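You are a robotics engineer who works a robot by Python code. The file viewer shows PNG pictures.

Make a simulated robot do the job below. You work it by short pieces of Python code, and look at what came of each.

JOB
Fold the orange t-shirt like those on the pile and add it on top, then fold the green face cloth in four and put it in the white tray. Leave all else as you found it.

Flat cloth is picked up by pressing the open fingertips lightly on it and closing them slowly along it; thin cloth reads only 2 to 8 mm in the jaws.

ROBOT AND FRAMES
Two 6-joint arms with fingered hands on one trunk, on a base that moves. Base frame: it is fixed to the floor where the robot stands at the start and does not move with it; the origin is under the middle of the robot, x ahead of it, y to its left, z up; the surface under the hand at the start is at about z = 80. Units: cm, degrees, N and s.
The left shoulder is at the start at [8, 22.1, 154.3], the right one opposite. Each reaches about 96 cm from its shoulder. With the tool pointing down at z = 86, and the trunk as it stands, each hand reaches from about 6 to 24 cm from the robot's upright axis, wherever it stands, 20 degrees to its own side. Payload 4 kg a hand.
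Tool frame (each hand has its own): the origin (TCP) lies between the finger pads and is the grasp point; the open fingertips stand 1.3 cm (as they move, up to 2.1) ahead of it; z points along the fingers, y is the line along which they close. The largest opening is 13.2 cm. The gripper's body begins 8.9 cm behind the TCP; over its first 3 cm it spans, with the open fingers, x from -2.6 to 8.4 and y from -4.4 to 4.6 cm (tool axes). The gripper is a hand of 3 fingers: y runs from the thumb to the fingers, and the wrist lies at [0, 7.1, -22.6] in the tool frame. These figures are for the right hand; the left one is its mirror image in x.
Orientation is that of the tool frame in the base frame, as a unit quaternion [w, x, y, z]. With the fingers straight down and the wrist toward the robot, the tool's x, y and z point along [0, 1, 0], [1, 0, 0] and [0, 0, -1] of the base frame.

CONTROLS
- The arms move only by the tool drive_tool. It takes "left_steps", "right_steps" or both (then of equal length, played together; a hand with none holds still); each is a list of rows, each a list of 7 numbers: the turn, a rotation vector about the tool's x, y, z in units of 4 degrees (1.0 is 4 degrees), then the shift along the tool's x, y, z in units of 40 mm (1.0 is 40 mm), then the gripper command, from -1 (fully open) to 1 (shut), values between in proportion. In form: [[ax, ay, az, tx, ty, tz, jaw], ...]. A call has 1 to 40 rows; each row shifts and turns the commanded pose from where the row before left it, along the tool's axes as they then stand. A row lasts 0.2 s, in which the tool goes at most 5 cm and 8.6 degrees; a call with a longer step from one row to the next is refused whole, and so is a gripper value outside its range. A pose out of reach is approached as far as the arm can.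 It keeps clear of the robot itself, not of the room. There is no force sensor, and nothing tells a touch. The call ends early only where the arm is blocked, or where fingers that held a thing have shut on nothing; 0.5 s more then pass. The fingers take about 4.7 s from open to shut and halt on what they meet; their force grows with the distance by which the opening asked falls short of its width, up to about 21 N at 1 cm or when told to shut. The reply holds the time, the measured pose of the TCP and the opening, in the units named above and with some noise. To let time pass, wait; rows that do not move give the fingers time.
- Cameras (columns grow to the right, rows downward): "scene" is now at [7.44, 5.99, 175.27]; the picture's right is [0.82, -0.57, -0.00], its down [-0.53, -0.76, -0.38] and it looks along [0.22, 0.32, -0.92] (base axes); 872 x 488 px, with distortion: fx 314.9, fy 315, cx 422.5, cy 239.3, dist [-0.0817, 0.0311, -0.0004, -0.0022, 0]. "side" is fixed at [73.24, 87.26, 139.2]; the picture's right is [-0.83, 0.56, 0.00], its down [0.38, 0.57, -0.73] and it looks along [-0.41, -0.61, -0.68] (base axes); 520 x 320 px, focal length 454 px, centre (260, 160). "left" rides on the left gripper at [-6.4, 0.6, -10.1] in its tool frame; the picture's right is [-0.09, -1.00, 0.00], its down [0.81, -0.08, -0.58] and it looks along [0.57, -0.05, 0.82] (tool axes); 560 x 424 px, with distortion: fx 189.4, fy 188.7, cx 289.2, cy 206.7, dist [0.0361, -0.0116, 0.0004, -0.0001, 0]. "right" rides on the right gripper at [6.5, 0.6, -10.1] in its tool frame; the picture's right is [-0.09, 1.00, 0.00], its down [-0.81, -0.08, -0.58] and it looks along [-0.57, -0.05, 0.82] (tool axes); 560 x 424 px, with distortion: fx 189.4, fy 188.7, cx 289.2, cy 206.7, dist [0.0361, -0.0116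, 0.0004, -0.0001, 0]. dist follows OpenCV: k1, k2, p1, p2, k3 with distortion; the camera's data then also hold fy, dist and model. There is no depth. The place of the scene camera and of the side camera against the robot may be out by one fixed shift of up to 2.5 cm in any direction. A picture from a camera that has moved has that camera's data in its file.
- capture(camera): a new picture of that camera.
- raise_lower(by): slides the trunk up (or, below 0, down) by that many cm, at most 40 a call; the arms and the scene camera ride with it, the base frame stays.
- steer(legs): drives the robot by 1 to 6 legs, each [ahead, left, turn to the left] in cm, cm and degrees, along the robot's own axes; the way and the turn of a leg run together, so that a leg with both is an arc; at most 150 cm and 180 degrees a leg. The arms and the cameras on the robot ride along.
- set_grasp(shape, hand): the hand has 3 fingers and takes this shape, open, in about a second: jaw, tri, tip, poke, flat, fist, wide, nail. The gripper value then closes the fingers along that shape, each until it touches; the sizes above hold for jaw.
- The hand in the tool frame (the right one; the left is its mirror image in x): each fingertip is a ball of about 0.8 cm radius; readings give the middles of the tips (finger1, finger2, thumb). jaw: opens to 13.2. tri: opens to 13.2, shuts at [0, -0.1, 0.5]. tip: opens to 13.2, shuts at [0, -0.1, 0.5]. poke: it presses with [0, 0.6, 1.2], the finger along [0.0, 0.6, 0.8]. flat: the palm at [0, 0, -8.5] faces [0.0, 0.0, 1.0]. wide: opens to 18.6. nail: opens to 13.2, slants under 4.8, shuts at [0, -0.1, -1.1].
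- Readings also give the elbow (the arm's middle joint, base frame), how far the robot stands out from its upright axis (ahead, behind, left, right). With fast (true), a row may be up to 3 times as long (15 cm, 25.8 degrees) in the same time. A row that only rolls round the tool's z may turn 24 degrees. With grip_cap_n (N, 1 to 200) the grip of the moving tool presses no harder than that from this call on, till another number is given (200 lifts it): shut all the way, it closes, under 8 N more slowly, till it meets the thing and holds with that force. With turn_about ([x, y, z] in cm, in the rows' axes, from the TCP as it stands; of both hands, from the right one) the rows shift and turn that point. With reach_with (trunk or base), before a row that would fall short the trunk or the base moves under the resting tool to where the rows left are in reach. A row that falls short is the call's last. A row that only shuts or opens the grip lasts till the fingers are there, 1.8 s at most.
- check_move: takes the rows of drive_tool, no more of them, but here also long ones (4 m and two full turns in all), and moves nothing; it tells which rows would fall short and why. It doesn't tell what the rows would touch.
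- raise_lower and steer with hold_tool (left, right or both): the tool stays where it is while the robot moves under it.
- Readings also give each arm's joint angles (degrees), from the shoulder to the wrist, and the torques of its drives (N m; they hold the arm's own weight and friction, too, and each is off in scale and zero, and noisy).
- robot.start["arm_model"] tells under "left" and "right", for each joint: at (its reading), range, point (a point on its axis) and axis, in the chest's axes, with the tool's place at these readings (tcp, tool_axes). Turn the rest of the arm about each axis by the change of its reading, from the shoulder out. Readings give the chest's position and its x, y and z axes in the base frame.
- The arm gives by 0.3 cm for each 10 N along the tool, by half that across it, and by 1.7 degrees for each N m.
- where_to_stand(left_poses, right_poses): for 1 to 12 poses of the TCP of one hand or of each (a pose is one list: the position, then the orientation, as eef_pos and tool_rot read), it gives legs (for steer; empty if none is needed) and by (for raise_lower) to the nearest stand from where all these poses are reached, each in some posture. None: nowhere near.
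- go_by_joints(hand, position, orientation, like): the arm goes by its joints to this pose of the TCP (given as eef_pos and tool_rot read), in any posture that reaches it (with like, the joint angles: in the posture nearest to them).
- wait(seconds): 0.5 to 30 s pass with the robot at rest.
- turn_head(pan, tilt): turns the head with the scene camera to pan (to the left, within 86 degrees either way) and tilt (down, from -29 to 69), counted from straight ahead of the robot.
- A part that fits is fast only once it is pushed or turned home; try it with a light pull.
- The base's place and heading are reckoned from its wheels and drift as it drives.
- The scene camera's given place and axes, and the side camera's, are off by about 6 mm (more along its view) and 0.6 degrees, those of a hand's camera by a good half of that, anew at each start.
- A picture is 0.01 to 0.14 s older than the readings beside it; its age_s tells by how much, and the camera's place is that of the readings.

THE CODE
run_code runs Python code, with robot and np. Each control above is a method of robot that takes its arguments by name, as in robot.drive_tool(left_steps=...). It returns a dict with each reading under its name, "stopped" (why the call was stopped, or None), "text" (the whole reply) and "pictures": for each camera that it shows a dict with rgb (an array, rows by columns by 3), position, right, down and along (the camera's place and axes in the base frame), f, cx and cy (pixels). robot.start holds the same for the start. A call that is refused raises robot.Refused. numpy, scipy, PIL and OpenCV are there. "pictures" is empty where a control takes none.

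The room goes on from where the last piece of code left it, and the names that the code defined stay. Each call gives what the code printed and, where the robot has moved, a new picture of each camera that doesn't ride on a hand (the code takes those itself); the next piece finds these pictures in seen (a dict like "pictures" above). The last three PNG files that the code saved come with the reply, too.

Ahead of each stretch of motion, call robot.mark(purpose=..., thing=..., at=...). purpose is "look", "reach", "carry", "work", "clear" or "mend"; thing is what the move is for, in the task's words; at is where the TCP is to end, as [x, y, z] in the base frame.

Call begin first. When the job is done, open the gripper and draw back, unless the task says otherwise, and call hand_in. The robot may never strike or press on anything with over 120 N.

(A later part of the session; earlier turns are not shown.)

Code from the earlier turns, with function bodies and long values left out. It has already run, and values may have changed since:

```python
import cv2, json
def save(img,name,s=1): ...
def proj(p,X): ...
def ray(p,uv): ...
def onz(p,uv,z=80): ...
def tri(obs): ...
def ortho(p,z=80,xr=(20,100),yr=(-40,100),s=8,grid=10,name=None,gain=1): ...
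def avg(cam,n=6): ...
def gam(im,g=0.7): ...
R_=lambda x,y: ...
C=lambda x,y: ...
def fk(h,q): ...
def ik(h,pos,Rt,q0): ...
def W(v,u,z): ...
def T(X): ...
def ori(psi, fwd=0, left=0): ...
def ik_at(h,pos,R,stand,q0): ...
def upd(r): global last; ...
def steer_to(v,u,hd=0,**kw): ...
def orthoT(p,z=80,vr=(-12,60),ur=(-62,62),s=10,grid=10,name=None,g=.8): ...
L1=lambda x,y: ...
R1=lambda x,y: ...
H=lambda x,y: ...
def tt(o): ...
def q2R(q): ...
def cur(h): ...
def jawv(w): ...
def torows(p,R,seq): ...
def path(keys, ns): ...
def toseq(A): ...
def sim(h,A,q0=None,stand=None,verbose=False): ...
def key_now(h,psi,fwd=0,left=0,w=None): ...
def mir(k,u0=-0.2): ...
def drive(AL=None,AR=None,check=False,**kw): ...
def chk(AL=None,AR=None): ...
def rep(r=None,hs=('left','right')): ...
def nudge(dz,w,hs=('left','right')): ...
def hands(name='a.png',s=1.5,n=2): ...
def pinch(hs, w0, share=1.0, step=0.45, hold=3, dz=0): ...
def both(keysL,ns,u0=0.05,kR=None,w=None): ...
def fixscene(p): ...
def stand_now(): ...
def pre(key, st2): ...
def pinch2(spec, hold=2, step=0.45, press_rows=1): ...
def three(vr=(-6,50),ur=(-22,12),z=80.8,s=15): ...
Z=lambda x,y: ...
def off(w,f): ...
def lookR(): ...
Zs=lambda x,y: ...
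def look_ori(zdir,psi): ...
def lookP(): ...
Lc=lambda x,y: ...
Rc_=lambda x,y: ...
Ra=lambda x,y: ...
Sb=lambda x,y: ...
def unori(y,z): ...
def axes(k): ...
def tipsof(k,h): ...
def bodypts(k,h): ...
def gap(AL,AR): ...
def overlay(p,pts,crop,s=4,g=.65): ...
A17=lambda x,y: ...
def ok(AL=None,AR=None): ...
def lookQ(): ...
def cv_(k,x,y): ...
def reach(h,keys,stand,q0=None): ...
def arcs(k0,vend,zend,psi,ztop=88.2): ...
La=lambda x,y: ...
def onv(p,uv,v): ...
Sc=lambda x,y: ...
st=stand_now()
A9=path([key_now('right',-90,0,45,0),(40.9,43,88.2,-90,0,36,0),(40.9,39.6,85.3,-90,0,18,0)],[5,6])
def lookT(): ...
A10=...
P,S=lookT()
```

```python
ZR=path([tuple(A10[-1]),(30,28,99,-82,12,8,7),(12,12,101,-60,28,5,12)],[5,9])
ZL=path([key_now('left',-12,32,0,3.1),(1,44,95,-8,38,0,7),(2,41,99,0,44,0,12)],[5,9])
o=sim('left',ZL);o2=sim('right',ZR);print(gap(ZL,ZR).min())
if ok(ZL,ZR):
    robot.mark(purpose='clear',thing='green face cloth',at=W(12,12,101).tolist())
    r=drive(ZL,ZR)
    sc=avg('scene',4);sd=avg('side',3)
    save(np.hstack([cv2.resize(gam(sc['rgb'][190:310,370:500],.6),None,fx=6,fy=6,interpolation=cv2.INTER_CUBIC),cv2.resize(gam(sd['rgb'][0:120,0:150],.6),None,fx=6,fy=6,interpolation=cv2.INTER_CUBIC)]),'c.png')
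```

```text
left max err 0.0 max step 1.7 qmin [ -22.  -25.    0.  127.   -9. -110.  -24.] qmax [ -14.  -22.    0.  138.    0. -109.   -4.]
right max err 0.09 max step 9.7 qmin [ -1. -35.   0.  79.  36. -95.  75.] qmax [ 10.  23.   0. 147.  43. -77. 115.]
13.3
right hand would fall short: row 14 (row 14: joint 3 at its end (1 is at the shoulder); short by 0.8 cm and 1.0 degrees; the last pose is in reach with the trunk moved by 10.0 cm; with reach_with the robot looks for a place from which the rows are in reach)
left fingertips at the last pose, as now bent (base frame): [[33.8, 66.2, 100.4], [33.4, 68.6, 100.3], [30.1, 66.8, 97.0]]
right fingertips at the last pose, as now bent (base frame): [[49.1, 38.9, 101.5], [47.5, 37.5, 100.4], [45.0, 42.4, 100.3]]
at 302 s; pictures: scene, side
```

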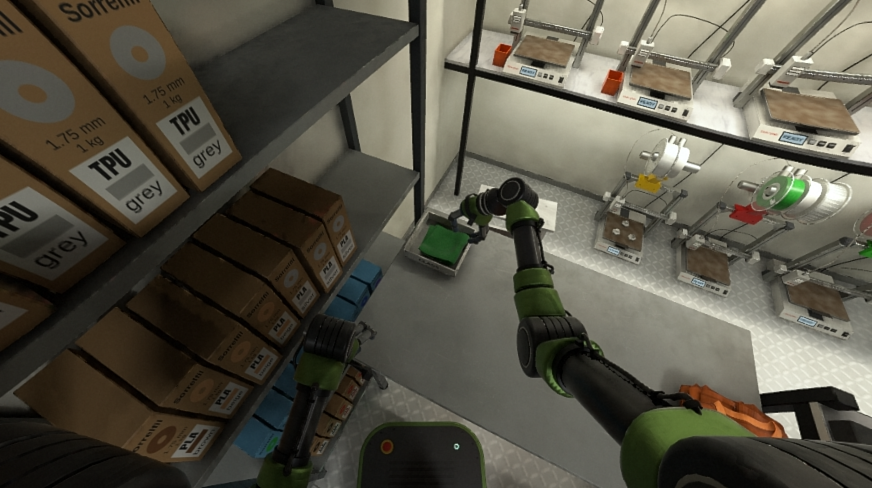

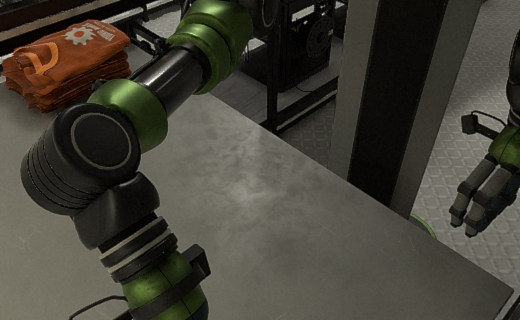

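```python
ZR=path([tuple(A10[-1]),(32,28,98.5,-82,11,8,7),(19,15,101,-65,24,5,12)],[5,9])
o2=sim('right',ZR)
if ok(ZL,ZR):
    robot.mark(purpose='clear',thing='green face cloth',at=W(19,15,101).tolist())
    r=drive(ZL,ZR)
    sc=avg('scene',4);sd=avg('side',3)
    save(np.hstack([cv2.resize(gam(sc['rgb'][190:310,370:500],.6),None,fx=6,fy=6,interpolation=cv2.INTER_CUBIC),cv2.resize(gam(sd['rgb'][0:120,0:150],.6),None,fx=6,fy=6,interpolation=cv2.INTER_CUBIC)]),'c.png')
```

```text
right max err 0.0 max step 8.6 qmin [ -0. -19.   0.  78.  38. -99.  87.] qmax [  9.  23.   0. 138.  44. -77. 114.]
left at [ 1.9  40.97 99.01] err [-0.1  -0.03  0.01] ang 0.4 w 11.97 tips [[-1.18, 6.81, 0.52], [1.21, 6.85, 0.59], [0.03, -6.82, 0.41]] tq [0.93, 0.78, 0.92, 6.26, 0.14, 0.28, 0.03]
right at [ 19.06  14.96 101.08] err [ 0.06 -0.04  0.08] ang 0.2 w 12.0 tips [[1.2, 6.78, 0.7], [-1.19, 6.84, 0.4], [0.03, -6.87, 0.4]] tq [0.43, 3.74, -0.28, 6.47, 0.21, -0.12, 0.04]
at 306 s; pictures: scene, side, c.png
```

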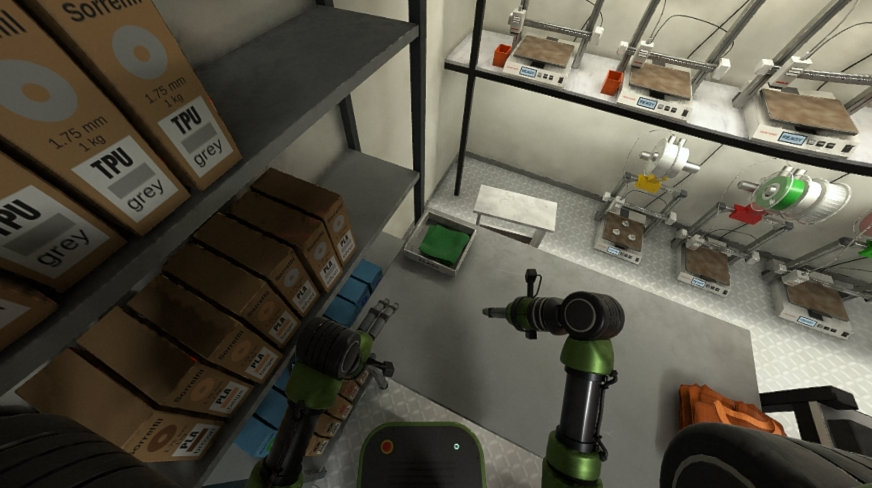

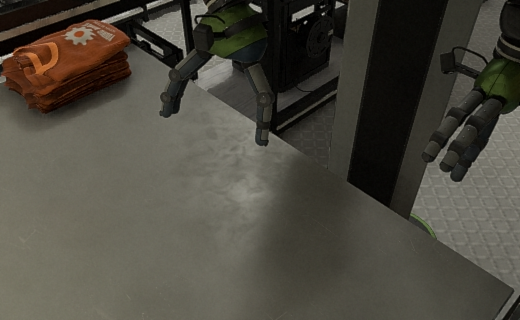

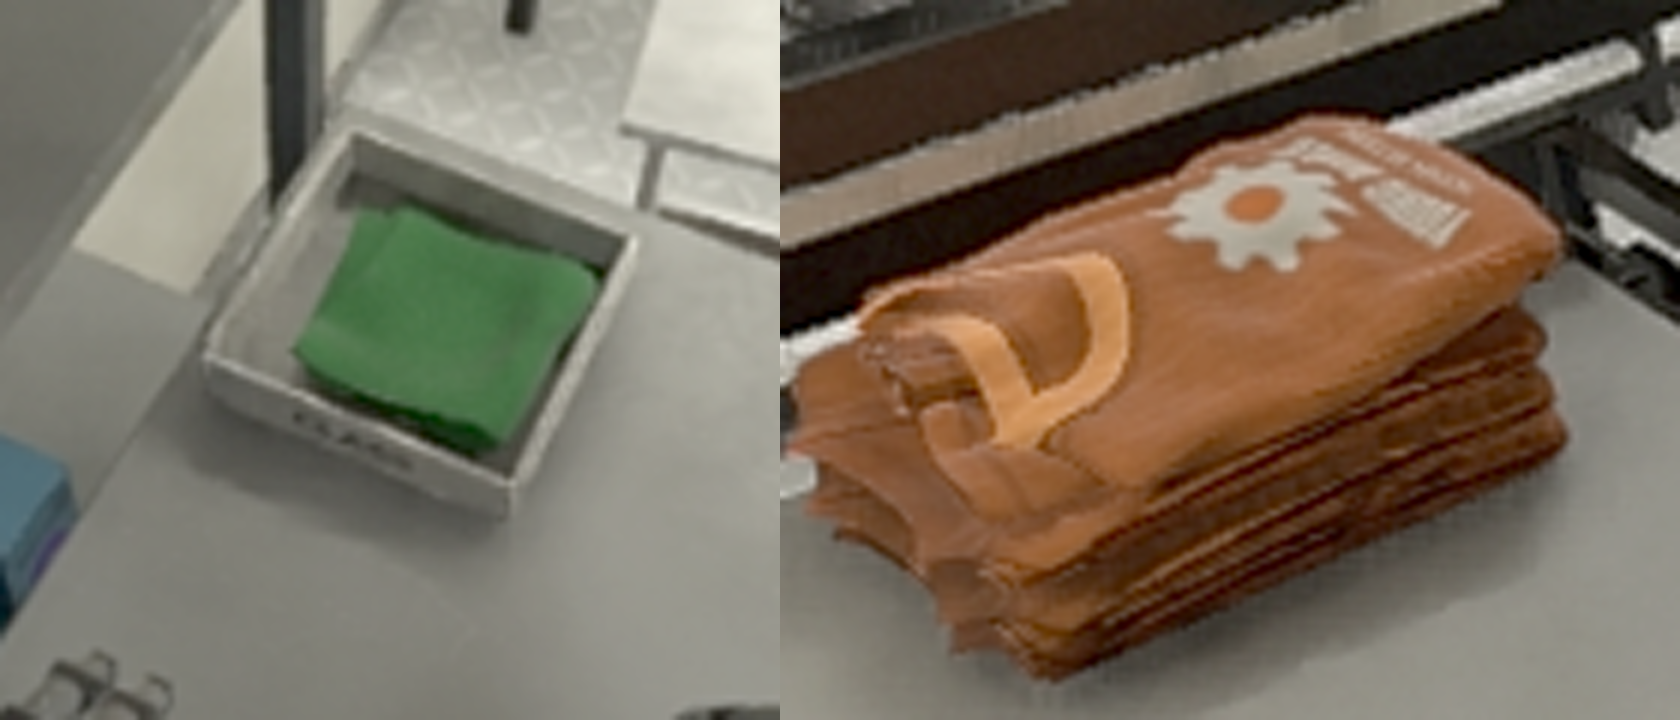

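Request:
hand_in()

```text
Handed in.
```

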